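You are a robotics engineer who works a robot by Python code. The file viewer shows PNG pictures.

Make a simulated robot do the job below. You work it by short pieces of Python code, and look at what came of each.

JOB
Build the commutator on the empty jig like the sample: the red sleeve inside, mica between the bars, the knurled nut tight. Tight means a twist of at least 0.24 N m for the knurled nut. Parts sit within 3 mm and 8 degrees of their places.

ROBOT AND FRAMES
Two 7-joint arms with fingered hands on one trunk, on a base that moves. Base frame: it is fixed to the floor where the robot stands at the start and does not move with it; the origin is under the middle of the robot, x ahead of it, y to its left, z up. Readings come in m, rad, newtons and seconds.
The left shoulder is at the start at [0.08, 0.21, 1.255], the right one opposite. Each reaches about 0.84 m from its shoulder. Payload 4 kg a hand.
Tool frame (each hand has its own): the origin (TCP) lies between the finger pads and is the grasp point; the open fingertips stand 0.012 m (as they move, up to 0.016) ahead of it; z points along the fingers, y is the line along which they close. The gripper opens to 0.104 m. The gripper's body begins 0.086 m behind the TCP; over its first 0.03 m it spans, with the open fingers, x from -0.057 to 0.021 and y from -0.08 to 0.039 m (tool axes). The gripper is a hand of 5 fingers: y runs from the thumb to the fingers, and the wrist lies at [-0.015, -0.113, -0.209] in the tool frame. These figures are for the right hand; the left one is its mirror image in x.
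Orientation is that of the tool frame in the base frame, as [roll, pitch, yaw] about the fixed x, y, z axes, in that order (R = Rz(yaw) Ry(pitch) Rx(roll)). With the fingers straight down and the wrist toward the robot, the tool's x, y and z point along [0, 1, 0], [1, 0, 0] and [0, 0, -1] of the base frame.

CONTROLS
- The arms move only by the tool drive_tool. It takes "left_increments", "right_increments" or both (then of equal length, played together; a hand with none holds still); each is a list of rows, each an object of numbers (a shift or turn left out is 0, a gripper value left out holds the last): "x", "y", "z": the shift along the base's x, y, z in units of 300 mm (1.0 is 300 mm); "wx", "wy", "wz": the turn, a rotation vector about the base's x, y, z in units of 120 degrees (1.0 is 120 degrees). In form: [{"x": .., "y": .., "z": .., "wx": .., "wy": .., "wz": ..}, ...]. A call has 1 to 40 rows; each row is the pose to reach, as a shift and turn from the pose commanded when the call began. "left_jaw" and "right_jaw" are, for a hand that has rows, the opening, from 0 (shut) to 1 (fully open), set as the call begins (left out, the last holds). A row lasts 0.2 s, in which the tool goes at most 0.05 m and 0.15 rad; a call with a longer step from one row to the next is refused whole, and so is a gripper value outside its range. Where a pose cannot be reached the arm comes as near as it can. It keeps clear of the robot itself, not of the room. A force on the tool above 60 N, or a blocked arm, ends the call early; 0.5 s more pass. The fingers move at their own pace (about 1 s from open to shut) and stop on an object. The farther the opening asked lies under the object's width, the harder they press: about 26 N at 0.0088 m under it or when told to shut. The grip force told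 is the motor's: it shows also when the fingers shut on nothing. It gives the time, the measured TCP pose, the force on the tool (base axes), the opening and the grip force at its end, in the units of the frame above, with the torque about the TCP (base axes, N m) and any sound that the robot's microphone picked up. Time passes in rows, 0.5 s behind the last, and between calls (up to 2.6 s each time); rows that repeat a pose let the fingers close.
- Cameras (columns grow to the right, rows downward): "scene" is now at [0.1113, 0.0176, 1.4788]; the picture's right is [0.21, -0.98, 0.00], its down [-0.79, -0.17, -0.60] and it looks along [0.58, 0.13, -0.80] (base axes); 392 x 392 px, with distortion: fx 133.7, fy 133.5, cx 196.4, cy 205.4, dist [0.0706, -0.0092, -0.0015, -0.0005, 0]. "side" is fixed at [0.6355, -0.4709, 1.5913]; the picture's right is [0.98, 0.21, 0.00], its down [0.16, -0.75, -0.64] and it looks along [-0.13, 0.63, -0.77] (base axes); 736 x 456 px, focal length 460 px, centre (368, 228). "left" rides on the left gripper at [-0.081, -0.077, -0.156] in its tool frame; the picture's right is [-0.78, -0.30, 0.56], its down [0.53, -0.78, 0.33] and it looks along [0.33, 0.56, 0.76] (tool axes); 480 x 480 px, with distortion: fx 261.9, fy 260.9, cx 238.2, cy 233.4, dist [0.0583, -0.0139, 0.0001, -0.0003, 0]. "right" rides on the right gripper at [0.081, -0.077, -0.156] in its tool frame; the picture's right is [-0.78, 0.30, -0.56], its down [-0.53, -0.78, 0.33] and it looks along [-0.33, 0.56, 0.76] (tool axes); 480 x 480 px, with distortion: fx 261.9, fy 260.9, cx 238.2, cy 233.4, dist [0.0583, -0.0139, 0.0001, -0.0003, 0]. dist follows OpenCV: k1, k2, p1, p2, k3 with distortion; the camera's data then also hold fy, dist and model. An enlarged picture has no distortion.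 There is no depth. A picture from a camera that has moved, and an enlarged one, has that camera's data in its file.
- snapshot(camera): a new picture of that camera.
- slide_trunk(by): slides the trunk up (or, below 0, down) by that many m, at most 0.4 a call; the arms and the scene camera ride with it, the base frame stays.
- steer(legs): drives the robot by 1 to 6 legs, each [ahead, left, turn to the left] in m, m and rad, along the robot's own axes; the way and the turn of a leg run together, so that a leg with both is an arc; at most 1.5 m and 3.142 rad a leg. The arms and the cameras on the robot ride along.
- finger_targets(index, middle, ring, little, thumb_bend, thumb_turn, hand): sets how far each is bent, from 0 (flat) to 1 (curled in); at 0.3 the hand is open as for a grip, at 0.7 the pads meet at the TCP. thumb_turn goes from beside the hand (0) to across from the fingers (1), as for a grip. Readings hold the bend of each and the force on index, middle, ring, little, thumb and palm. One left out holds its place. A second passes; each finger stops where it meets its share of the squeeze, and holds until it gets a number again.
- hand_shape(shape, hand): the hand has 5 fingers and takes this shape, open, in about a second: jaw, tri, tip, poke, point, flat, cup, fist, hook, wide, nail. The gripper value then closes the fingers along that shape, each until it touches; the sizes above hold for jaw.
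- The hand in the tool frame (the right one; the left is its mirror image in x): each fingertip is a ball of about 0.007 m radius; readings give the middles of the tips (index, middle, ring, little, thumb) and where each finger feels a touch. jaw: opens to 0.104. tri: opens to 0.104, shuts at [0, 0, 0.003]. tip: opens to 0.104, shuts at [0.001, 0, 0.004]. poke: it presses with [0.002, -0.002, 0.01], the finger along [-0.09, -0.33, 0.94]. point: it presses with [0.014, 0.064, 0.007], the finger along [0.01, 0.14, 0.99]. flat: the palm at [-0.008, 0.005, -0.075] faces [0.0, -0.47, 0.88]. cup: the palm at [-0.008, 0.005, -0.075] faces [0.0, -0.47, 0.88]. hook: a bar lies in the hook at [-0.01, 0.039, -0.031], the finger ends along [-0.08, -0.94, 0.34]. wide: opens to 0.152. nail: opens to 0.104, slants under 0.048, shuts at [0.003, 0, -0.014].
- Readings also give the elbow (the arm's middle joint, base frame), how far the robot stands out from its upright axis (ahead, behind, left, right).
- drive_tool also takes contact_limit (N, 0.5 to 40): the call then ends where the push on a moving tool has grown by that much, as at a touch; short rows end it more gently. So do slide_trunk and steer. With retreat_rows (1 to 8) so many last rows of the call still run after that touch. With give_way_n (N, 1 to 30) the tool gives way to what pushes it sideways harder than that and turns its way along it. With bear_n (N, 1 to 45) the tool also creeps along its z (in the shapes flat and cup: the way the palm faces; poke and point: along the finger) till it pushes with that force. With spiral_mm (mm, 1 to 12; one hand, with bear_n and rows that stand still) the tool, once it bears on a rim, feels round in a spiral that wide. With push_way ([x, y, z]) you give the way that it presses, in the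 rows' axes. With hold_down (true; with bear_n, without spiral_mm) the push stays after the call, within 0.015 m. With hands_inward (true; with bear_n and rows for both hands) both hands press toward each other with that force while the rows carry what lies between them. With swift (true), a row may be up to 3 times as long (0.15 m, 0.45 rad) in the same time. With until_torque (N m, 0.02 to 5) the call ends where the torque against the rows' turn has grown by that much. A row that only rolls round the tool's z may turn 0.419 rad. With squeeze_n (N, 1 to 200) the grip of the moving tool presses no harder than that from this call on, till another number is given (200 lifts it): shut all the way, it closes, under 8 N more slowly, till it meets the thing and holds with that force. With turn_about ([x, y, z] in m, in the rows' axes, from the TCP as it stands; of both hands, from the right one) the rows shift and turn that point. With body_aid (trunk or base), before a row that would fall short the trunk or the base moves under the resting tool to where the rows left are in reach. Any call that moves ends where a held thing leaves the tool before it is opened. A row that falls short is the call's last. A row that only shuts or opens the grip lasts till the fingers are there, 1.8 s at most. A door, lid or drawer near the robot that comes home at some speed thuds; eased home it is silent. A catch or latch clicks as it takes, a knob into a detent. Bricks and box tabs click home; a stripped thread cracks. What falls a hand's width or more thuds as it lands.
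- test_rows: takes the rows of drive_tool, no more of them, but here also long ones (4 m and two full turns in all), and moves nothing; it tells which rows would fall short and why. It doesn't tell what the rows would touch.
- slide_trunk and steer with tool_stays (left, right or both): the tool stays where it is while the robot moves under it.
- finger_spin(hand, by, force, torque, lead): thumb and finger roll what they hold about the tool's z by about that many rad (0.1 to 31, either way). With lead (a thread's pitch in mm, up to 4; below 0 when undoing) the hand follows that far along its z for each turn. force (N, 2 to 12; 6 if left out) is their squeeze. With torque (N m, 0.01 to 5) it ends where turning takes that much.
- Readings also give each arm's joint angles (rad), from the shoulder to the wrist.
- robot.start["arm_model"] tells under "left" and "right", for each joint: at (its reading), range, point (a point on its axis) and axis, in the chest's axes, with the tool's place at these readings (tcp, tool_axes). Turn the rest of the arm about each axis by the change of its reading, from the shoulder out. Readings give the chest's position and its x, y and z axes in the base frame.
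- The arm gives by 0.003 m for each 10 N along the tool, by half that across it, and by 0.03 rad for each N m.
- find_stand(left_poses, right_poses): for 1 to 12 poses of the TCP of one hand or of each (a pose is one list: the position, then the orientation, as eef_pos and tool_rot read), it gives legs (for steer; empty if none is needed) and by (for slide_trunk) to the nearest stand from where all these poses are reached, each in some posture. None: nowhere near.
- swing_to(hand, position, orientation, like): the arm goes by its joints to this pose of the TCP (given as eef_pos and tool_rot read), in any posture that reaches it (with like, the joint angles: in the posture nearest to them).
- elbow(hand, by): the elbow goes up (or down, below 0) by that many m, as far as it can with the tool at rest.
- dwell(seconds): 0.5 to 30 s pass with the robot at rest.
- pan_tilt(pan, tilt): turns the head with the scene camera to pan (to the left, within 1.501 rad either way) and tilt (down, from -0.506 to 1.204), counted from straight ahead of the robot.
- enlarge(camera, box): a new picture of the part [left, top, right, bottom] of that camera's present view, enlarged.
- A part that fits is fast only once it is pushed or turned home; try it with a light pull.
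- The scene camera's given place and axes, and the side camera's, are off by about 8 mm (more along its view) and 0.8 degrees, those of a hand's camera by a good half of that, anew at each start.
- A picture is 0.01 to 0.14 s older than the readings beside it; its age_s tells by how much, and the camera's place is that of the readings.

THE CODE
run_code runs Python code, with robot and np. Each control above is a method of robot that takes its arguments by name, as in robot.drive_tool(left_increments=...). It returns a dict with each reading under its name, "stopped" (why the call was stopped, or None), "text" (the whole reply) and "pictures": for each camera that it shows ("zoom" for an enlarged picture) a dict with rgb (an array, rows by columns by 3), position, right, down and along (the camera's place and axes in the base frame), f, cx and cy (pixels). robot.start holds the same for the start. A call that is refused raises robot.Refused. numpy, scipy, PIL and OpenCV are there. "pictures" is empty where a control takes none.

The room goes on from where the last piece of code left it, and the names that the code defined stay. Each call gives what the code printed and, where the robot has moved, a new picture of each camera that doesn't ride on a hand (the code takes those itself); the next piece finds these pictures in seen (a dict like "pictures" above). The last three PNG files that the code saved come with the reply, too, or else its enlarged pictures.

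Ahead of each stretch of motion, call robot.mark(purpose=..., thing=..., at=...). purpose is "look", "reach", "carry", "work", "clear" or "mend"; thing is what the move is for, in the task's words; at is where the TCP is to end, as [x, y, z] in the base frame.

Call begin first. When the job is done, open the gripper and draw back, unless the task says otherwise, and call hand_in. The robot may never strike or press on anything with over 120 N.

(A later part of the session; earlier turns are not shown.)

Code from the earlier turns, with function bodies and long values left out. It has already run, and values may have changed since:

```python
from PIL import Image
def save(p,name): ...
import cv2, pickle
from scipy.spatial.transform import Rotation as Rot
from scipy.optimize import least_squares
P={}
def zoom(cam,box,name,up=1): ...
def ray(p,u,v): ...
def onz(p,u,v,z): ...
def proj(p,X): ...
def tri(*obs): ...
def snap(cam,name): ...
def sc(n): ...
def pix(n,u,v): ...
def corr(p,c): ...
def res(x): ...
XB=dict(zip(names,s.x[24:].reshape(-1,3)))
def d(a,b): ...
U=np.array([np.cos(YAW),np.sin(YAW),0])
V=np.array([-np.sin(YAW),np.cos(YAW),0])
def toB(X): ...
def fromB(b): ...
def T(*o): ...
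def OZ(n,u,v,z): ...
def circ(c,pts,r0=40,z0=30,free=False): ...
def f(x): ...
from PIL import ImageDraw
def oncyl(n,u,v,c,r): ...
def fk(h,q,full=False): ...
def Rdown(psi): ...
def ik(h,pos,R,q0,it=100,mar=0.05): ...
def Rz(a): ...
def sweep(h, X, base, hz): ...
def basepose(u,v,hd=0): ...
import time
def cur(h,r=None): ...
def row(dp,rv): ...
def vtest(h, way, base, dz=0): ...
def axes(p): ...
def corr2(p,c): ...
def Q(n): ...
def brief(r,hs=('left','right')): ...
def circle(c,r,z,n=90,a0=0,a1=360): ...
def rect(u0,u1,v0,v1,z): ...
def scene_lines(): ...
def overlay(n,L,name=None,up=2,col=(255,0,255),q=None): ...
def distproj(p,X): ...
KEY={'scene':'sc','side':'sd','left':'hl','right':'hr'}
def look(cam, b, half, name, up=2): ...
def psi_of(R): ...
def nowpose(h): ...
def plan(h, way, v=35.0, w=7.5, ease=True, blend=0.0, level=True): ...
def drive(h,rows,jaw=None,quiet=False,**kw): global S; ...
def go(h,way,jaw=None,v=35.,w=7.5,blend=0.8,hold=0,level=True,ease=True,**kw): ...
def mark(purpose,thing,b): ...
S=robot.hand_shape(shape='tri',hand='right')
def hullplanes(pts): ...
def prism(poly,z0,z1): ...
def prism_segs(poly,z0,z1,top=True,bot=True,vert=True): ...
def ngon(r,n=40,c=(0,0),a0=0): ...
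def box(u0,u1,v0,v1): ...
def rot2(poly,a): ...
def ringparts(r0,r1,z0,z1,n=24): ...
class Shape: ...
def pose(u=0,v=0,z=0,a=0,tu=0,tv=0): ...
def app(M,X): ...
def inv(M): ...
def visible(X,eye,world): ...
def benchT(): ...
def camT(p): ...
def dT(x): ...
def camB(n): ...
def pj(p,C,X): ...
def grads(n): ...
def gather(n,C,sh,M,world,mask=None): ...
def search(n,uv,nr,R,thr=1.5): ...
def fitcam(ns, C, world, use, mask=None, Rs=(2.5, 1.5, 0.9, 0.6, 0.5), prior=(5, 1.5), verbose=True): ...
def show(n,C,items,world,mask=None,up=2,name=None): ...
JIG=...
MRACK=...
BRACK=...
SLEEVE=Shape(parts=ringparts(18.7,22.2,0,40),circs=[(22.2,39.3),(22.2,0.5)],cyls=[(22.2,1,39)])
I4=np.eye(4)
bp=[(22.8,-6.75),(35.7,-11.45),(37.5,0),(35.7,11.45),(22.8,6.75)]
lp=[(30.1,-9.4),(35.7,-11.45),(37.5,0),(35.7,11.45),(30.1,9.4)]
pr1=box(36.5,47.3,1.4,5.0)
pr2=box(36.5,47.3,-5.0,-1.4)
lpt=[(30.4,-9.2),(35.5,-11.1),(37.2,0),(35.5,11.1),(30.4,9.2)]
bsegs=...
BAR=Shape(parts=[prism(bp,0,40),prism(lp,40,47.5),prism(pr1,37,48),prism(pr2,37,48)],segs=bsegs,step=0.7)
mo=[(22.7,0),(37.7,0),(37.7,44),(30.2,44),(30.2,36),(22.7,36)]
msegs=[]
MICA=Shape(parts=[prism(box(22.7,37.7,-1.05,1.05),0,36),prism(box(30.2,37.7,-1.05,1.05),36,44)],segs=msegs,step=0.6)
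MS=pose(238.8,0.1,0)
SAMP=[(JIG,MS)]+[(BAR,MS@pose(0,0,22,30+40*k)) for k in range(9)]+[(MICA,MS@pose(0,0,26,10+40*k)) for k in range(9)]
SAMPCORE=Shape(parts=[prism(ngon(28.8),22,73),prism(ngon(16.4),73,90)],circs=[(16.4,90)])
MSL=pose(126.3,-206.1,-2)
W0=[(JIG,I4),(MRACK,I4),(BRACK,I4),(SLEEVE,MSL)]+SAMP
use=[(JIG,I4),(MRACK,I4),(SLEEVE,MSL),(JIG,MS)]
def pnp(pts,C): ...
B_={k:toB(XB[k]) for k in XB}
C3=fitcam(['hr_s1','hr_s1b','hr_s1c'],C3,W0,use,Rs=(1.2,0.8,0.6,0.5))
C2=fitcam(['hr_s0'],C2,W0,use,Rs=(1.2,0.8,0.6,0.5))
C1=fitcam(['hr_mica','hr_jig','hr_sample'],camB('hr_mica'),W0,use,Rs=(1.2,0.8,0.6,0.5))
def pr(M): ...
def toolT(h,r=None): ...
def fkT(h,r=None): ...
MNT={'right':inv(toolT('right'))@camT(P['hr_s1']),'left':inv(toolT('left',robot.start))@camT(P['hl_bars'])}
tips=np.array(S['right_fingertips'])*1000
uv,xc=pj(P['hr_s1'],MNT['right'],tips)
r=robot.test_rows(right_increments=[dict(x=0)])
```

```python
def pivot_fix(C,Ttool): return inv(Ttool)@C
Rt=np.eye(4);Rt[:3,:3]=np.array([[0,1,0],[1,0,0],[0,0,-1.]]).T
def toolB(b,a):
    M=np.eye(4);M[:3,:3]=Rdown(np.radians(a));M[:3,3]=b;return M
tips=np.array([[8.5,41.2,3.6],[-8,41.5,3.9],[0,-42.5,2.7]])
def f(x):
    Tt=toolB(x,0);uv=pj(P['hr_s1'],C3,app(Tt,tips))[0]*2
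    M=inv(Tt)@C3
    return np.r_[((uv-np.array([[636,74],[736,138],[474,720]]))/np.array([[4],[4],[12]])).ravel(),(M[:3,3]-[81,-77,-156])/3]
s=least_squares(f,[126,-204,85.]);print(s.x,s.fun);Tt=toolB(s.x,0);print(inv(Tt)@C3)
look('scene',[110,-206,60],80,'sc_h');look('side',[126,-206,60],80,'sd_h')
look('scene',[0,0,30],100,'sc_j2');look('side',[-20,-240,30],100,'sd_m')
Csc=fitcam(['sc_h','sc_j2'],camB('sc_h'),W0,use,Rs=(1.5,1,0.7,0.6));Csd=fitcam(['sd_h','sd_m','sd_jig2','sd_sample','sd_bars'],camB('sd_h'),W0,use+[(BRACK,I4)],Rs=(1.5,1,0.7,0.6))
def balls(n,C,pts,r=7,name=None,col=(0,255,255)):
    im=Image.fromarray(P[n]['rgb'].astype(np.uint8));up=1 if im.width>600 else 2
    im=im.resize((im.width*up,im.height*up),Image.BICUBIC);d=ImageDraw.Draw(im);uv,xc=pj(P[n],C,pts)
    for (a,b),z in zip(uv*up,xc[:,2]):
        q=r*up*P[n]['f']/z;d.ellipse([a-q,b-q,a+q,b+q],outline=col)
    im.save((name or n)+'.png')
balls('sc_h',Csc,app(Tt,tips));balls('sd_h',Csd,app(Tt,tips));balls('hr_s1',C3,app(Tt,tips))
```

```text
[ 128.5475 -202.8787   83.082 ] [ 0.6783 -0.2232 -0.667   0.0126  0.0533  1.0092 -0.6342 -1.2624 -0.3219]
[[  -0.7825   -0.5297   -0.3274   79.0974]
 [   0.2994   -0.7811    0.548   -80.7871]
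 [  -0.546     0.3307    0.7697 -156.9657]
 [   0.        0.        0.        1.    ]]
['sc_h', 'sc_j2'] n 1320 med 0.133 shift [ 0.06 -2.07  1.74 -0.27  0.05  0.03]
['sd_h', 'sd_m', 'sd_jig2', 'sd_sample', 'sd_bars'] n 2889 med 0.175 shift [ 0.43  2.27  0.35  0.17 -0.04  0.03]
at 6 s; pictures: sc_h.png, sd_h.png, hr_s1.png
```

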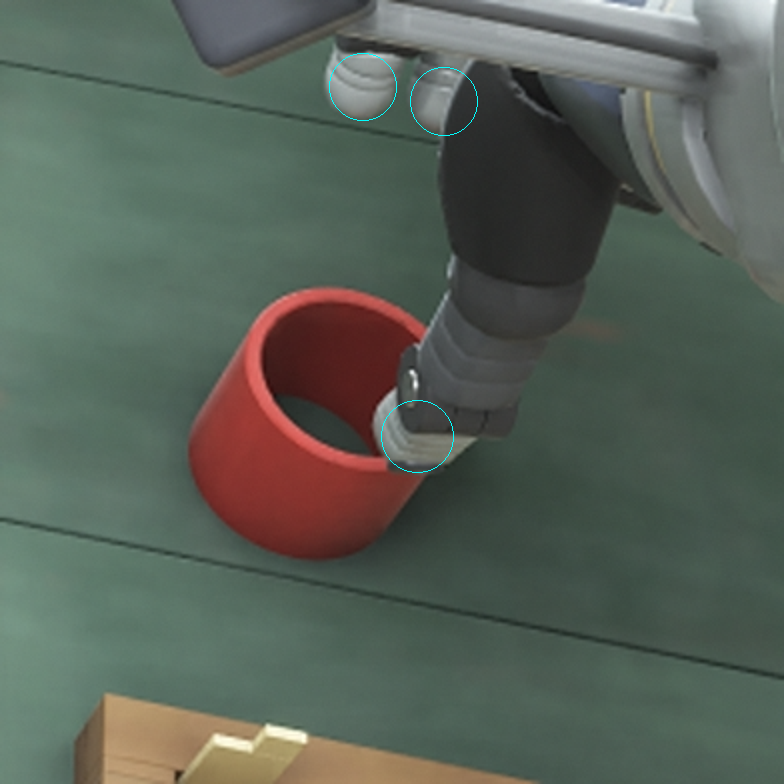

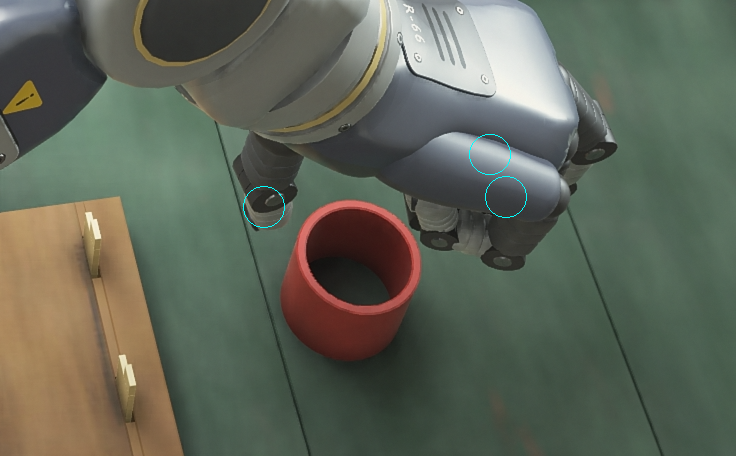

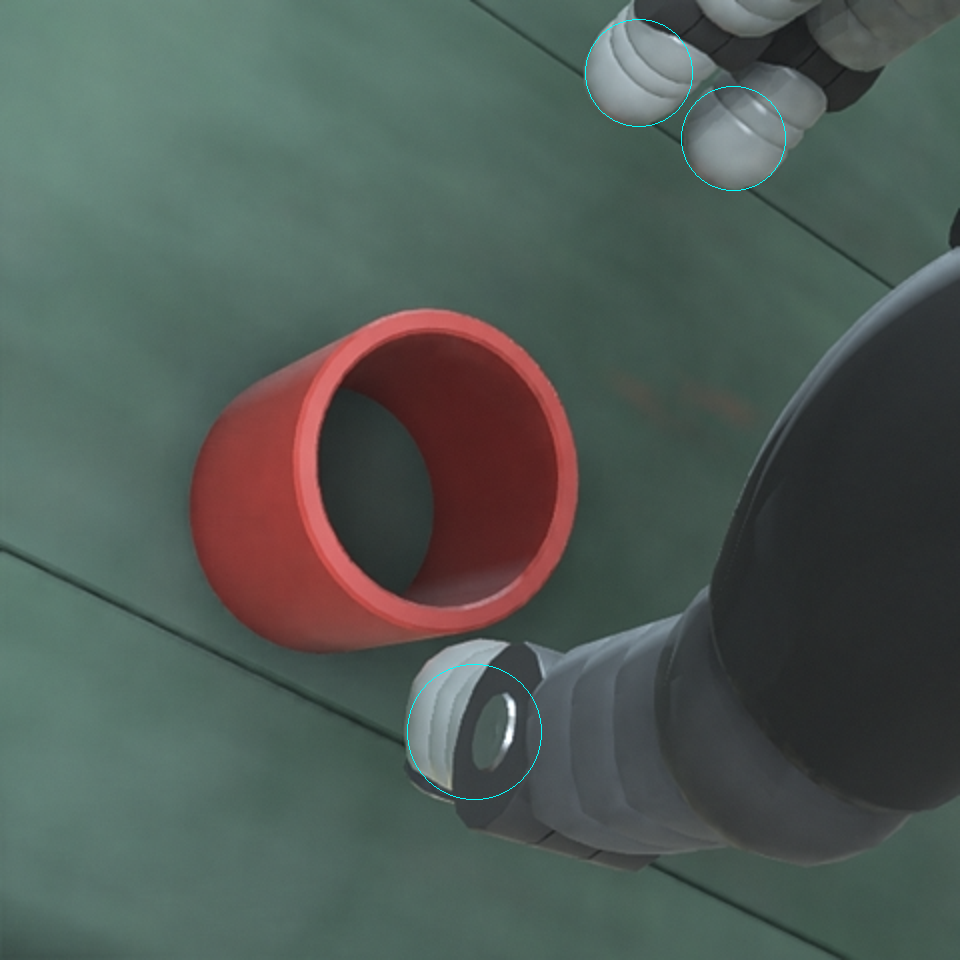

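```python
MT={'right':inv(Tt)@C3}
def cmdpos(h,a):
    r=robot.test_rows(**{h+'_increments':[dict(x=0)]});ft=np.array(r[h+' fingertips at the last pose, as now bent (base frame)'])
    return (toB(ft)-np.array(S[h+'_fingertips'])*1000@Rdown(np.radians(a)).T).mean(0)
# EST: where the commanded pose truly lies (bench mm, heading deg); tilt kept apart
EST={'right':np.r_[128.5,-202.7,83.1,0.]}
print(cmdpos('right',0)); OFFS={'right':EST['right'][:3]-cmdpos('right',0)};print(OFFS)
def plan(h,way,v=35.,w=7.5,ease=True,blend=0.0,tilt=None):
    b0,a0=EST[h][:3],EST[h][3]
    K=np.array([np.r_[b0,a0]]+[np.r_[np.array(b,float),a] for b,a in way])
    seg=[max(np.linalg.norm(K[i+1,:3]-K[i,:3])/v,abs(K[i+1,3]-K[i,3])/w,1e-3) for i in range(len(K)-1)]
    s=np.r_[0,np.cumsum(seg)];L=s[-1]
    ra=min(1.5,L) if ease else 0
    N=max(1,int(np.ceil(L+ra)));t=np.arange(1,N+1)/N*(L+ra)
    if ease: x=np.where(t<ra,t*t/(2*ra),np.where(t>L,L-(L+ra-t)**2/(2*ra),t-ra/2))
    else: x=t
    def at(x): return np.stack([np.interp(x,s,K[:,j]) for j in range(4)],1)
    if blend>0:
        wd=np.minimum(blend,np.minimum(x,L-x));pts=np.mean([at(x+wd*k) for k in np.linspace(-1,1,9)],0)
    else: pts=at(x)
    E=np.zeros(3) if tilt is None else np.radians(tilt[0])*U+np.radians(tilt[1])*V
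    rows=[]
    for i,q in enumerate(pts):
        f=(i+1)/N
        rv=Rot.from_matrix(Rot.from_rotvec(E*f).as_matrix()@Rz(np.radians(q[3]-a0))).as_rotvec()
        if abs(q[3]-a0)>170 and np.sign(rv[2])!=np.sign(q[3]-a0): nn=np.linalg.norm(rv);rv=rv*(nn-2*np.pi)/nn
        rows.append(row(fromB(q[:3])-fromB(b0),rv))
    return rows
def go(h,way,jaw=None,v=35.,w=7.5,blend=0.8,hold=0,tilt=None,ease=True,**kw):
    rows=plan(h,way,v,w,ease,blend,tilt);rows+=[rows[-1]]*hold
    r=drive(h,rows,jaw,**kw)
    if not r['stopped'] and 'bear_n' not in kw: EST[h]=np.r_[np.array(way[-1][0],float),way[-1][1]]
    else:
        a=way[-1][1] if abs(way[-1][1]-EST[h][3])<3 else psi_of(cur(h)[1])
        EST[h]=np.r_[cmdpos(h,a)+OFFS[h],a];print('  EST now',EST[h].round(2))
    return r
def grip(h,jaw,n=1,**kw): 
    r=drive(h,[dict(x=0.)]*n,jaw,**kw);print('  fingers',r[h+'_finger forces'],'tips',np.round(np.array(r[h+'_fingertips'])[[0,1,4]]*1000,1).tolist());return r
go('right',[([126.3,-206.2,60],0),([126.3,-206.2,31],0)],v=20,blend=0.5)
grip('right',0.0,squeeze_n=14)
print(S['text'])
look('right',[126,-206,20],55,'hr_s2')
```

```text
[ 127.5899 -204.1518   85.8   ]
{'right': array([ 0.9101,  1.4518, -2.7   ])}
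t 7.2 stopped None
right B [ 126.8 -208.7   33.7] psi 0.07 tilt [-0.03  0.11] F [-0.2, -1.1, -0.6] T [-0.01, 0.0, -0.01] open 0.0677 grip 0.0
  >> ["right joints allow a turn about the tool's z of: [2.443, -2.094]"]
t 8.9 stopped None
right B [ 126.8 -208.7   33.8] psi 0.07 tilt [-0.03  0.11] F [0.5, 0.3, 0.7] T [-0.01, 0.0, 0.03] open 0.0386 grip 14.0
  >> ["right joints allow a turn about the tool's z of: [2.443, -2.094]"]
  fingers [5.2, 4.5, 0.1, 0.0, 10.2, 0.0] tips [[8.1, 24.9, 4.0], [-9.2, 23.5, 2.4], [-0.7, -28.4, 2.2]]
t: 8.9
left_eef_pos: [0.3917, 0.5526, 1.0352]
left_tool_rot: [-3.139, 0.003, 1.938]
left_ft_force: [-0.5, -0.1, -0.2]
left_mean force: [-0.21, 0.02, -0.01]
left_torque: [-0.01, -0.03, -0.02]
left_opening: 0.1035
left_grasp_force: 0.0
left_shape: jaw
left_bend: [0.3, 0.3, 0.3, 0.3, 0.3, 0.97]
left_finger forces: [0.0, 0.1, 0.1, 0.0, 0.1, 0.0]
left_fingertips: [[-0.0062, 0.0574, 0.003], [0.0105, 0.0584, 0.0043], [0.0287, 0.0595, -0.0004], [0.0432, 0.0574, -0.0191], [0.001, -0.0598, 0.0023]]
left_joint angles: [1.11, 0.812, -0.351, 1.536, 0.709, -1.73, -0.471]
left_elbow: [0.1597, 0.3483, 1.0332]
right_eef_pos: [0.7448, -0.079, 0.8338]
right_tool_rot: [-3.141, -0.002, 1.932]
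right_ft_force: [0.5, 0.3, 0.7]
right_mean force: [0.07, 0.04, 0.0]
right_torque: [-0.01, 0.0, 0.03]
right_opening: 0.0386
right_grasp_force: 14.0
right_shape: tri
right_bend: [0.56, 0.57, 0.96, 0.98, 0.53, 1.0]
right_finger forces: [5.2, 4.5, 0.1, 0.0, 10.2, 0.0]
right_fingertips: [[0.0081, 0.0249, 0.004], [-0.0092, 0.0235, 0.0024], [-0.0241, -0.006, -0.0567], [-0.0355, -0.0085, -0.0637], [-0.0007, -0.0284, 0.0022]]
right_touch: [[0.0068, 0.0203, 0.0046], [-0.0067, 0.02, 0.0033], -, -, [0.0008, -0.0228, 0.0029]]
right_joint angles: [0.789, 0.492, -1.065, 1.464, 0.236, -1.086, 0.326]
right_elbow: [0.4141, -0.319, 0.9856]
right joints allow a turn about the tool's z of: [2.443, -2.094]
trunk travel left (down, up): [-0.63, 0.21]
robot x, y, heading: [0.1483, -0.0829, 0.367]
stands out: [0.62, 0.27, 0.566, 0.384]
chest position: [0.1495, -0.0796, 1.2557]
chest axes: [[0.9329, 0.3602, -0.0023], [-0.3602, 0.9329, -0.0007], [0.0019, 0.0015, 1.0]]
head pan, tilt: [0.211, 0.93]
at 9 s; pictures: scene, side, hr_s2.png
```

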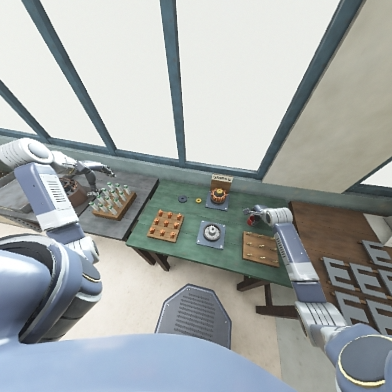

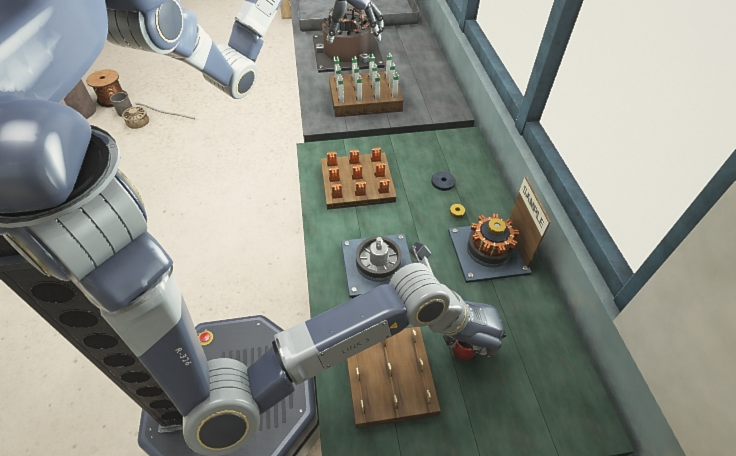

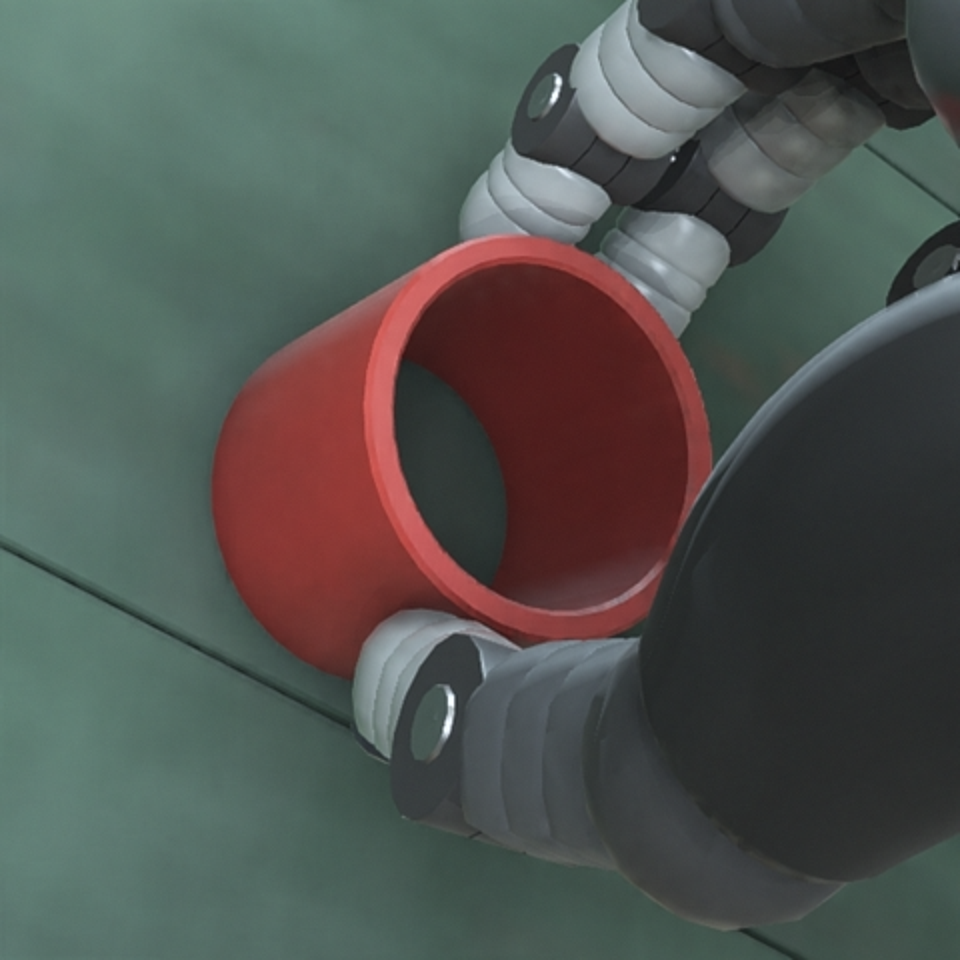

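```python
from matplotlib.path import Path as MPath
```

```text
Traceback (most recent call last):
  File "code29", line 2, in <module>
    from matplotlib.path import Path as MPath
ModuleNotFoundError: No module named 'matplotlib'
at 9 s; pictures: none, as the robot has not moved
```

```python
def mkmask(poly,mirror=False):
    m=np.zeros((480,480),np.uint8);cv2.fillPoly(m,[np.array(poly,np.int32)],1)
    def f(xc):
        x=xc[:,0]/xc[:,2];y=xc[:,1]/xc[:,2];r2=x*x+y*y;g=1+0.0583*r2-0.0139*r2*r2
        if mirror:x=-x
        u=np.clip(238.2+261.9*x*g,0,479).astype(int);v=np.clip(233.4+260.9*y*g,0,479).astype(int)
        return m[v,u]>0
    return f
HP=[(205,320),(225,305),(250,305),(258,280),(275,258),(240,250),(230,222),(265,183),(320,168),(400,212),(480,283),(480,480),(400,425),(335,325),(280,358),(215,352)]
MASK={'right':mkmask(HP),'left':mkmask(HP,True)}
def fitbody(views,sh,M,world,Rs=(2.0,1.2,0.8,0.5,0.4),prior=(3,3,3,3,3,3),piv=(0,0,0),M0=None,verbose=True):
    # views: (name, camera pose, mask); the change is in the body's axes about piv
    Mp=M if M0 is None else M0
    pv=dT([*piv,0,0,0]);f=lambda x:Mp@pv@dT(x)@inv(pv)
    D_=inv(pv)@inv(Mp)@M@pv;x=np.r_[D_[:3,3],np.degrees(Rot.from_matrix(D_[:3,:3]).as_rotvec())]
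    for Rm in Rs:
        D=[]
        for n,C,mask in views:
            X,uv,nr,xc=gather(n,C,sh,f(x),list(world)+[(sh,f(x))],mask)
            if len(X)==0: continue
            mmpx=np.median(xc[:,2])/P[n]['f'];m,ok,g=search(n,uv,nr,max(1.5,Rm/mmpx))
            if ok.any(): D.append((n,C,X[ok],m[ok],nr[ok],mmpx))
        def rs(x):
            Mx=f(x);return np.concatenate([((pj(P[n],C,app(Mx,X))[0]-m)*nr).sum(1)*mp/0.15 for n,C,X,m,nr,mp in D]+[x/np.array(prior)*3])
        s=least_squares(rs,x,loss='soft_l1' if Rm>1 else 'cauchy');x=s.x
    e=rs(x)[:-6]*0.15
    if verbose: print(' body n',len(e),'med',np.median(np.abs(e)).round(3),'change',x.round(2))
    return f(x)
def desc(M):
    z=M[:3,2];return 'pos %s yaw %.2f lean(u,v) %s'%(M[:3,3].round(2),np.degrees(np.arctan2(M[1,0],M[0,0])),np.degrees(z[:2]).round(2))
def tdesc(T):
    z=-T[:3,2];return 'pos %s psi %.2f lean(u,v) %s'%(T[:3,3].round(2),np.degrees(np.arctan2(T[1,1],T[0,1])),np.degrees(z[:2]).round(2))
TILES={'right':[[0,0,240,240],[0,230,240,470],[110,150,330,370]],'left':[[240,0,480,240],[240,230,480,470],[150,150,370,370]]}
def tiles(h):
    ns=[]
    for i,b in enumerate(TILES[h]):
        n=KEY[h]+'_t%d'%i;P[n]=robot.enlarge(camera=h,box=b)['pictures']['zoom'];ns.append(n)
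    return ns
def estT(h): return toolB(EST[h][:3],EST[h][3])
ns=tiles('right')
C=fitcam(ns,estT('right')@MT['right'],W0,[(JIG,I4),(MRACK,I4),(JIG,MS)]+SAMP[1:10],MASK['right'],prior=(2,0.3))
T_=C@inv(MT['right']);print(tdesc(T_))
M=fitbody([('hr_s2',C,MASK['right'])],SLEEVE,MSL,[],prior=(3,3,0.2,3,3,0.01));print(desc(M));G_sl=inv(T_)@M;print(G_sl[:3,3])
mark('carry','red sleeve',[0,0,55])
go('right',[([126.3,-206.2,95],0),([60,-100,140],0),([0.5,0,140],0),([0.5,0,100],0)],v=30,blend=1.0)
ns=tiles('right');look('right',[0,0,62],60,'hr_s3')
Wj=[(JIG,I4)]
Mh=estT('right')@G_sl
C=fitcam(ns+['hr_s3'],estT('right')@MT['right'],W0+[(SLEEVE,Mh)],[(JIG,I4),(BRACK,I4),(JIG,MS)],MASK['right'],prior=(2,0.3))
T_=C@inv(MT['right']);print(tdesc(T_))
M=fitbody([('hr_s3',C,MASK['right'])],SLEEVE,T_@G_sl,[],prior=(1,1,0.5,3,3,0.01));print(desc(M))
show('hr_s3',C,[(JIG,I4),(SLEEVE,M,(0,255,0))],Wj+[(SLEEVE,M)],MASK['right'])
```

```text
['hr_t0', 'hr_t1', 'hr_t2'] n 599 med 0.133 shift [ 1.68 -0.84 -2.3  -0.76  0.25 -0.56]
pos [ 126.15 -206.31   34.47] psi -0.07 lean(u,v) [0.65 0.73]
 body n 153 med 0.023 change [-0.84 -0.41  2.93 -1.57  0.42 -0.  ]
pos [ 125.46 -206.51    0.93] yaw -0.01 lean(u,v) [0.42 1.57]
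[ 0.2295 -0.3072 33.5395]
t 12.1 stopped None
right B [ -1.1  -1.1 103.1] psi -0.05 tilt [0.09 0.11] F [0.0, 0.8, -0.2] T [0.01, 0.0, -0.01] open 0.0363 grip 13.7
  >> ["right joints allow a turn about the tool's z of: [0.698, -4.014]"]
['hr_t0', 'hr_t1', 'hr_t2', 'hr_s3'] n 2132 med 0.161 shift [ 1.05  2.41 -0.59  0.32 -0.17  0.37]
pos [-1.39 -1.85 99.99] psi -0.06 lean(u,v) [-0.28 -0.43]
 body n 128 med 0.158 change [-0.  0. -0.  0.  0. -0.]
pos [-1.53 -1.37 66.45] yaw 0.01 lean(u,v) [-0.51  0.41]
at 12 s; pictures: scene, side, hr_s3.png
```

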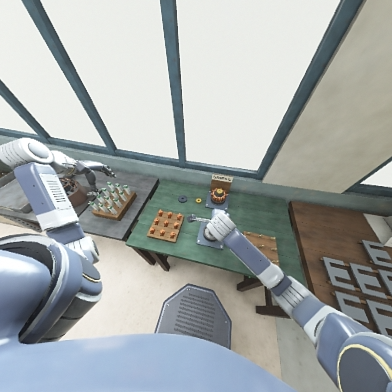

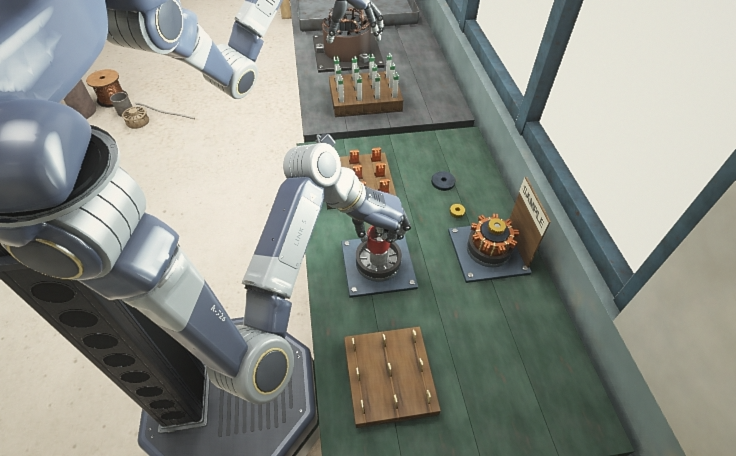

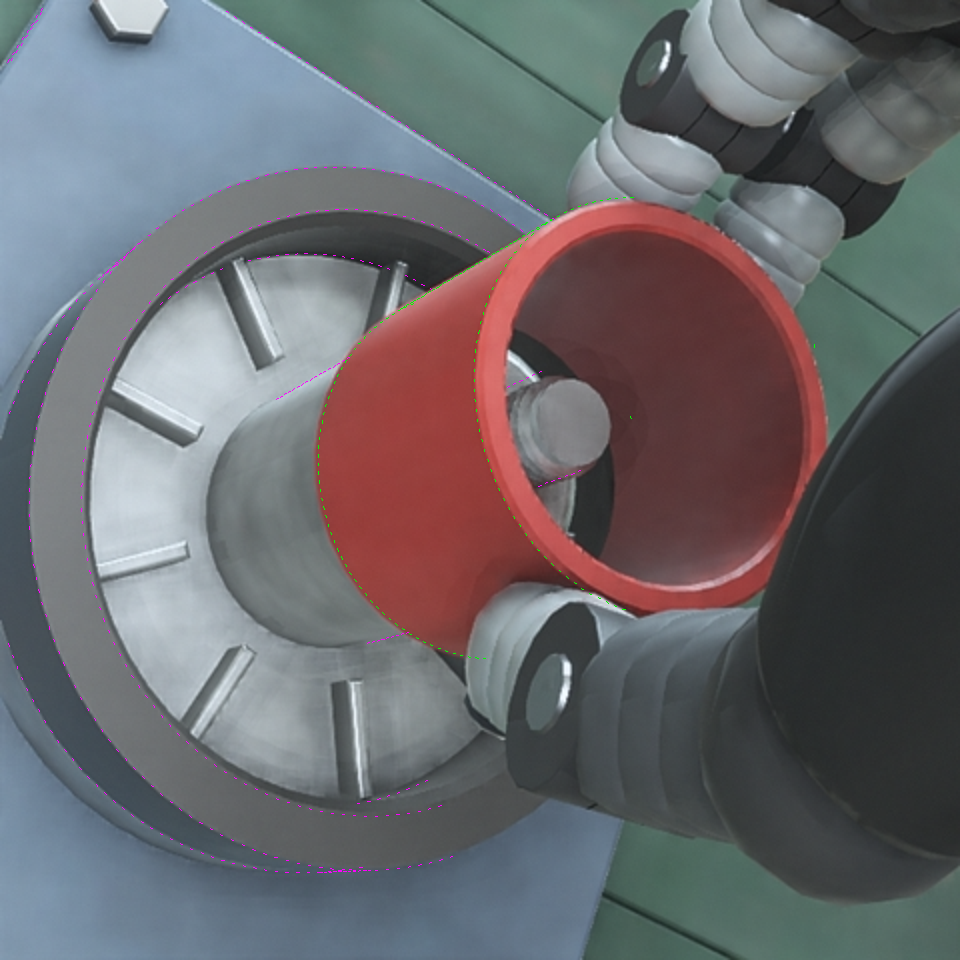

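```python
look('right',[0,10,25],75,'hr_s3b');look('side',[0,0,45],70,'sd_s3');look('scene',[0,0,45],80,'sc_s3')
zoom('right',[120,0,240,110],'hr_s3c',2)
```

```text
at 12 s; pictures: sd_s3.png, sc_s3.png, hr_s3c.png
```

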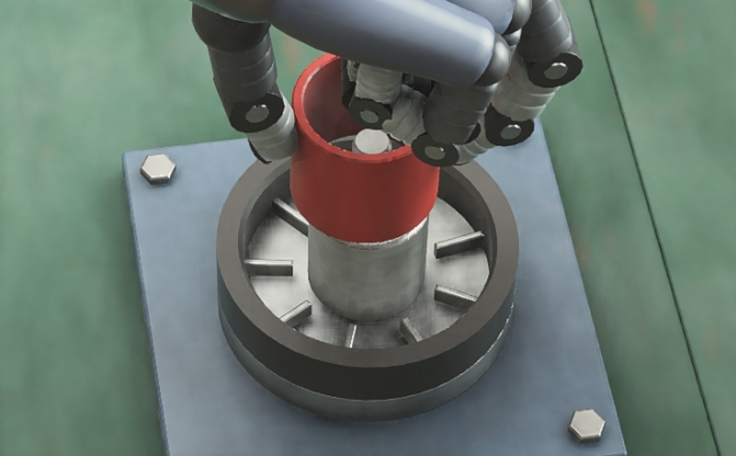

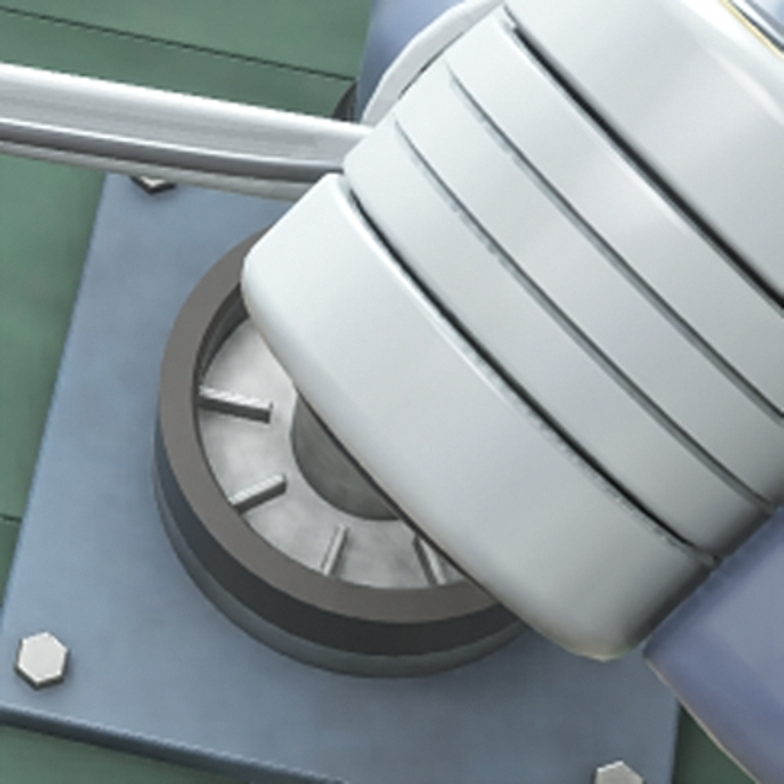

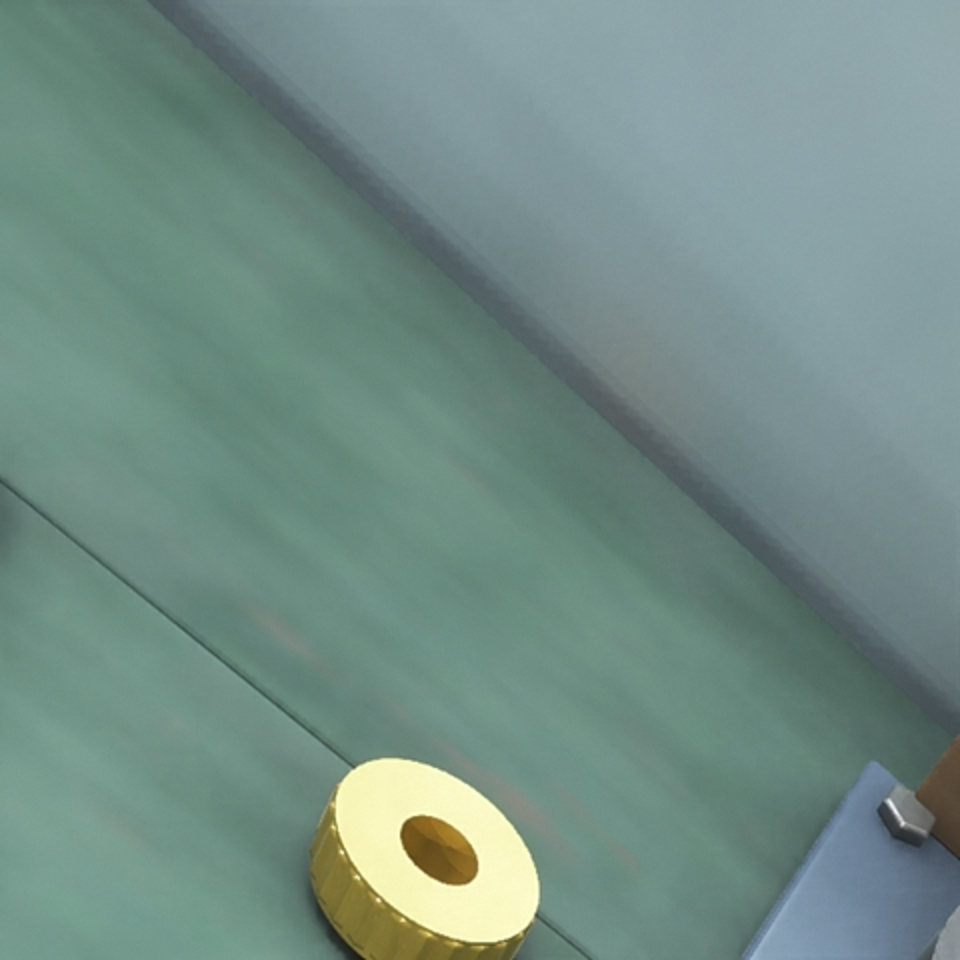

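```python
PAR=dict(ro=46.5,ri=40.2,zb=20.3,rf=38.4,zf=22.,rh=18.2,rd=46.0,zp=8.,pw=69.3,zt0=-2.,su=238.8,sv=0.1,rib0=22.7,ribw=1.0,riba=10.,rs=6.,zs=87.,rst=5.2,zst=88.,zh=60.,
 mu0=-90.,mu1=50.8,mv0=-316.2,mv1=-161.9,mz=20.1,bu0=-90.9,bu1=71.3,bv0=172.,bv1=326.4,bz=18.,capu=197.3,capv=219.5,capr=28.8,capz=9.,nutu=202.5,nutv=116.2,nutr=16.3,nutz=14.3,pwt=69.3,zpt=7.7)
def lin(a,b,n): 
    t=(np.arange(n)+0.5)/n;a=np.array(a,float);b=np.array(b,float);return a+(b-a)*t[:,None]
def circ_(c,r,z,n): a=np.arange(n)*2*np.pi/n;return np.stack([c[0]+r*np.cos(a),c[1]+r*np.sin(a),np.full(n,float(z))],1)
def prims(p):
    L=[]
    for j,c in enumerate([(0,0),(p['su'],p['sv'])]):
        L+=[circ_(c,p['ro'],38,200),circ_(c,p['ri'],38,200),circ_(c,p['ro'],p['zb'],200),circ_(c,p['rd'],p['zp'],150)]
        w=p['pw'];q=box(c[0]-w,c[0]+w,c[1]-w,c[1]+w)
        L+=[lin([*q[i],p['zt0']],[*q[(i+1)%4],p['zt0']],50) for i in range(4)]
        w=p['pwt'];q=box(c[0]-w,c[0]+w,c[1]-w,c[1]+w)
        L+=[lin([*q[i],p['zpt']],[*q[(i+1)%4],p['zpt']],50) for i in range(4)]
    L+=[circ_((0,0),p['rf'],p['zf'],200),circ_((0,0),p['rh'],p['zf'],100)]
    for k in range(9):
        a=np.radians(p['riba']+40*k)
        for y in(-p['ribw'],p['ribw']):
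            A,B=rot2([(p['rib0']+0.5,y),(37.5,y)],a);L.append(lin([*A,p['zf']],[*B,p['zf']],14))
    q=box(p['mu0'],p['mu1'],p['mv0'],p['mv1']);L+=[lin([*q[i],p['mz']],[*q[(i+1)%4],p['mz']],60) for i in range(4)]
    q=box(p['bu0'],p['bu1'],p['bv0'],p['bv1']);L+=[lin([*q[i],p['bz']],[*q[(i+1)%4],p['bz']],60) for i in range(4)]
    L+=[circ_((p['nutu'],p['nutv']),p['nutr'],p['nutz'],80)]
    return L
def allpts(p):
    L=prims(p);return np.concatenate(L),np.concatenate([np.gradient(l,axis=0) for l in L])
BARS0=[(BAR,pose(u,v+279.6-232.3+0,7,-90)) for u in (-65,-10,45) for v in (232.3-58,232.3,232.3+58)]
Wb=W0+BARS0
Mh=M.copy()
VIEWS=[(['sd_jig','sd_jig2','sd_sample','sd_bars','sd_mica','sd_nut'],Csd,None,Wb),
 (['sc_jig','sc_bars','sc_mica','sc_sample','sc_nut'],camB('sc_jig'),None,Wb),
 (['sc_j2'],Csc,None,Wb),
 (['hr_mica','hr_jig','hr_sample'],C1,MASK['right'],Wb),
 (['hl_bars','hl_sample','hl_nut'],camB('hl_bars'),MASK['left'],Wb),
 (['hr_s1b','hr_s1c'],C3,MASK['right'],Wb),
 (['hr_t0','hr_t1','hr_s3','hr_s3b','hr_s3c'],C,MASK['right'],[w for w in Wb if w[0] is not SLEEVE]+[(SLEEVE,Mh)])]
free=[k for k in PAR if k not in ('rs','zs','rst','zst','zh','capu','capv','capr','capz','rib0')]
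P0=dict(PAR);CV=[v[1].copy() for v in VIEWS]
from scipy.sparse import lil_matrix
def jointfit(Rm):
    global CV
    X,Tn=allpts(PAR);Tn/=np.linalg.norm(Tn,axis=1)[:,None];D=[]
    for j,(ns,_,mask,world) in enumerate(VIEWS):
        vis=visible(X,CV[j][:3,3],world)
        for n in ns:
            p=P[n];uv,xc=pj(p,CV[j],X);H,W=p['rgb'].shape[:2]
            ok=vis&(xc[:,2]>20)&(uv[:,0]>4)&(uv[:,0]<W-4)&(uv[:,1]>4)&(uv[:,1]<H-4)
            if mask is not None: ok&=~mask(xc)
            i=np.where(ok)[0]
            if len(i)<5: continue
            t=pj(p,CV[j],X[i]+0.1*Tn[i])[0]-uv[i];t/=np.linalg.norm(t,axis=1)[:,None];nr=np.stack([-t[:,1],t[:,0]],1)
            mp=np.median(xc[i,2])/p['f'];m,k,g=search(n,uv[i],nr,max(1.5,Rm/mp));D.append((j,n,i[k],m[k],nr[k],mp))
    piv=dT([0,0,300,0,0,0]);nf=len(free)
    def un(x):
        p=dict(PAR)
        for k,d in zip(free,x): p[k]+=d
        return p,[c@piv@dT(x[nf+6*j:nf+6*j+6])@inv(piv) for j,c in enumerate(CV)]
    def rs(x):
        p,Cs=un(x);X=np.concatenate(prims(p))
        return np.concatenate([((pj(P[n],Cs[j],X[i])[0]-m)*nr).sum(1)*mp/(0.08+0.25*mp) for j,n,i,m,nr,mp in D]+[np.array([(p[k]-P0[k])/(0.01 if k in('su','riba') else 0.5) for k in free]),x[nf:]/5])
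    s=least_squares(rs,np.zeros(nf+6*len(CV)),loss='cauchy',max_nfev=25);p,CV=un(s.x);PAR.update(p)
    print(Rm,len(s.fun),np.median(np.abs(s.fun)))
t0=time.time()
for Rm in (1.2,0.8,0.6,0.5): jointfit(Rm)
print({k:round(float(PAR[k]),2) for k in free},time.time()-t0)
for j in (3,5,6): print(tdesc(CV[j]@inv(MT['right'])))
overlay('hr_s3b',[])
def showp(n,C,world,mask=None):
    X,Tn=allpts(PAR);sh=Shape();sh.X=X;sh.T=Tn/np.linalg.norm(Tn,axis=1)[:,None];show(n,C,[(sh,I4)],world,mask)
showp('hr_s3b',CV[6],VIEWS[6][3],MASK['right']);showp('sd_jig',CV[0],Wb)
```

```text
1.2 10964 0.39305327982396665
0.8 8965 0.3326989146166865
0.6 10170 0.349988650747763
0.5 9176 0.3222013675355294
{'ro': 46.75, 'ri': 40.05, 'zb': 20.5, 'rf': 38.4, 'zf': 22.0, 'rh': 18.2, 'rd': 46.78, 'zp': 8.2, 'pw': 69.41, 'zt0': -1.29, 'su': 238.8, 'sv': -0.24, 'ribw': 1.0, 'riba': 10.0, 'mu0': -90.33, 'mu1': 50.43, 'mv0': -316.07, 'mv1': -161.72, 'mz': 20.27, 'bu0': -90.86, 'bu1': 71.42, 'bv0': 171.71, 'bv1': 326.0, 'bz': 17.88, 'nutu': 202.45, 'nutv': 115.83, 'nutr': 16.5, 'nutz': 14.07, 'pwt': 69.32, 'zpt': 7.38} 47.299110412597656
pos [-242.98 -242.34  274.49] psi -20.87 lean(u,v) [0.23 0.51]
pos [ 128.42 -202.33   84.17] psi -0.18 lean(u,v) [0.05 0.54]
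pos [ -1.64  -0.45 102.21] psi -0.23 lean(u,v) [0.13 0.46]
at 12 s; pictures: hr_s3b.png, sd_jig.png
```

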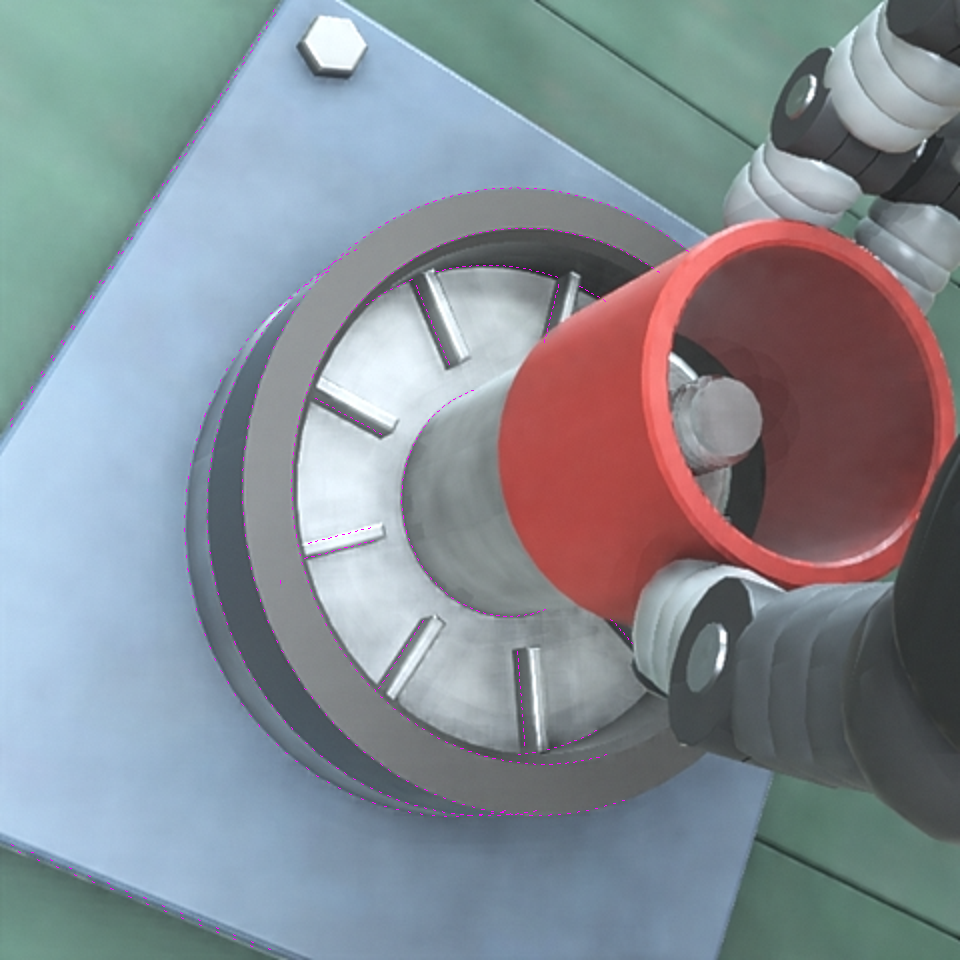

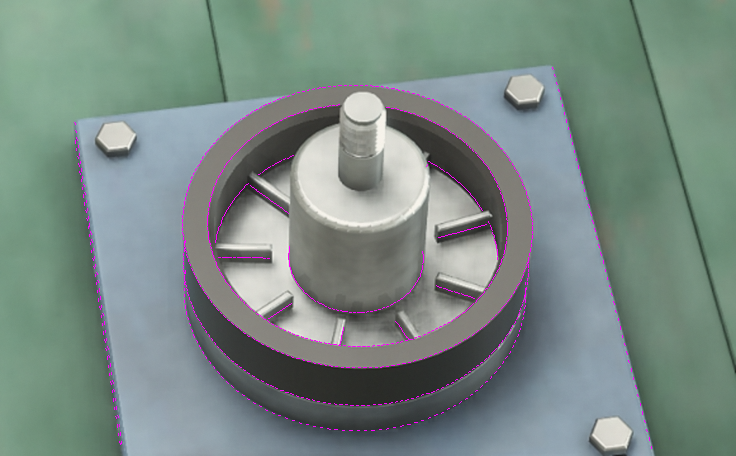

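```python
print({k:round(float(PAR[k]),4) for k in ['rf','zf','rh','ribw','riba']})
X,Tn=allpts(PAR);L=prims(PAR);idx=np.r_[0,np.cumsum([len(l) for l in L])]
Tn/=np.linalg.norm(Tn,axis=1)[:,None]
for j,n in [(6,'hr_s3b'),(0,'sd_jig'),(2,'sc_j2')]:
  for k in [0,1,2,3,24,25]:
    i=np.arange(idx[k],idx[k+1]);p=P[n];vis=visible(X[i],CV[j][:3,3],VIEWS[j][3]);i=i[vis]
    if len(i)==0: continue
    uv,xc=pj(p,CV[j],X[i]);t=pj(p,CV[j],X[i]+0.1*Tn[i])[0]-uv;t/=np.linalg.norm(t,axis=1)[:,None];nr=np.stack([-t[:,1],t[:,0]],1)
    mp=np.median(xc[:,2])/p['f'];m,ok,g=search(n,uv,nr,max(1.5,0.6/mp));e=((m-uv)*nr).sum(1)[ok]*mp
    print(n,k,len(i),ok.sum(),np.percentile(e,[10,50,90]).round(2) if ok.any() else '')
```

```text
{'rf': 38.4, 'zf': 22.0, 'rh': 18.2, 'ribw': 1.0, 'riba': 10.0}
hr_s3b 0 156 138 [-0.07 -0.    0.08]
hr_s3b 1 150 129 [-0.04  0.02  0.1 ]
hr_s3b 2 85 84 [-0.16  0.    0.08]
hr_s3b 3 64 62 [-0.14 -0.01  0.15]
hr_s3b 24 62 48 [-0.43 -0.22  0.08]
hr_s3b 25 50 50 [0.13 0.25 0.31]
sd_jig 0 200 200 [-0.07 -0.01  0.07]
sd_jig 1 190 183 [-0.16  0.    0.07]
sd_jig 2 105 105 [-0.15 -0.    0.08]
sd_jig 3 79 76 [-0.39 -0.06  0.13]
sd_jig 24 59 46 [-0.67 -0.36  0.26]
sd_jig 25 55 51 [-0.01  0.21  0.4 ]
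sc_j2 0 200 199 [-0.04  0.03  0.13]
sc_j2 1 200 195 [-0.56  0.    0.18]
sc_j2 2 101 97 [-0.09  0.01  0.23]
sc_j2 3 76 75 [-0.22  0.01  0.25]
sc_j2 24 86 78 [-0.62 -0.4  -0.03]
sc_j2 25 53 53 [0.11 0.26 0.35]
at 12 s; pictures: none, as the robot has not moved
```

```python
JIG.planes=[hullplanes(p) for p in [prism(box(-69,69,-69,69),-1,7),prism(ngon(46.3),8,19.5),prism(ngon(17.7),19,59.5),prism(ngon(5.9,16),60,87)]+ringparts(39.0,46.5,19,36.5)+ringparts(40.2,46.5,36,37.9)+[prism(rot2(box(23,38.4,-0.7,0.7),np.radians(10+40*k)),19,24) for k in range(9)]]
PAR['zf']=P0['zf']=21.0;P0['zb']=20.5
for Rm in (1.0,0.7,0.5): jointfit(Rm)
print({k:round(float(PAR[k]),2) for k in free})
for j in (3,5,6): print(tdesc(CV[j]@inv(MT['right'])))
showp('hr_s3b',CV[6],VIEWS[6][3],MASK['right'])
```

```text
1.0 12018 0.3964379027489669
0.7 11750 0.3829459205770871
0.5 11635 0.37821036304114475
{'ro': 46.76, 'ri': 40.06, 'zb': 20.5, 'rf': 38.49, 'zf': 20.46, 'rh': 18.02, 'rd': 46.83, 'zp': 8.26, 'pw': 68.97, 'zt0': -2.08, 'su': 238.8, 'sv': -0.2, 'ribw': 1.35, 'riba': 9.96, 'mu0': -90.35, 'mu1': 50.42, 'mv0': -316.18, 'mv1': -161.8, 'mz': 20.33, 'bu0': -90.91, 'bu1': 71.43, 'bv0': 171.79, 'bv1': 326.12, 'bz': 17.92, 'nutu': 202.45, 'nutv': 115.9, 'nutr': 16.5, 'nutz': 14.06, 'pwt': 69.39, 'zpt': 7.53}
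pos [-242.91 -242.59  274.87] psi -20.85 lean(u,v) [0.28 0.49]
pos [ 128.39 -202.35   84.29] psi -0.17 lean(u,v) [0.04 0.55]
pos [ -1.62  -0.53 102.17] psi -0.22 lean(u,v) [0.16 0.38]
at 12 s; pictures: hr_s3b.png
```

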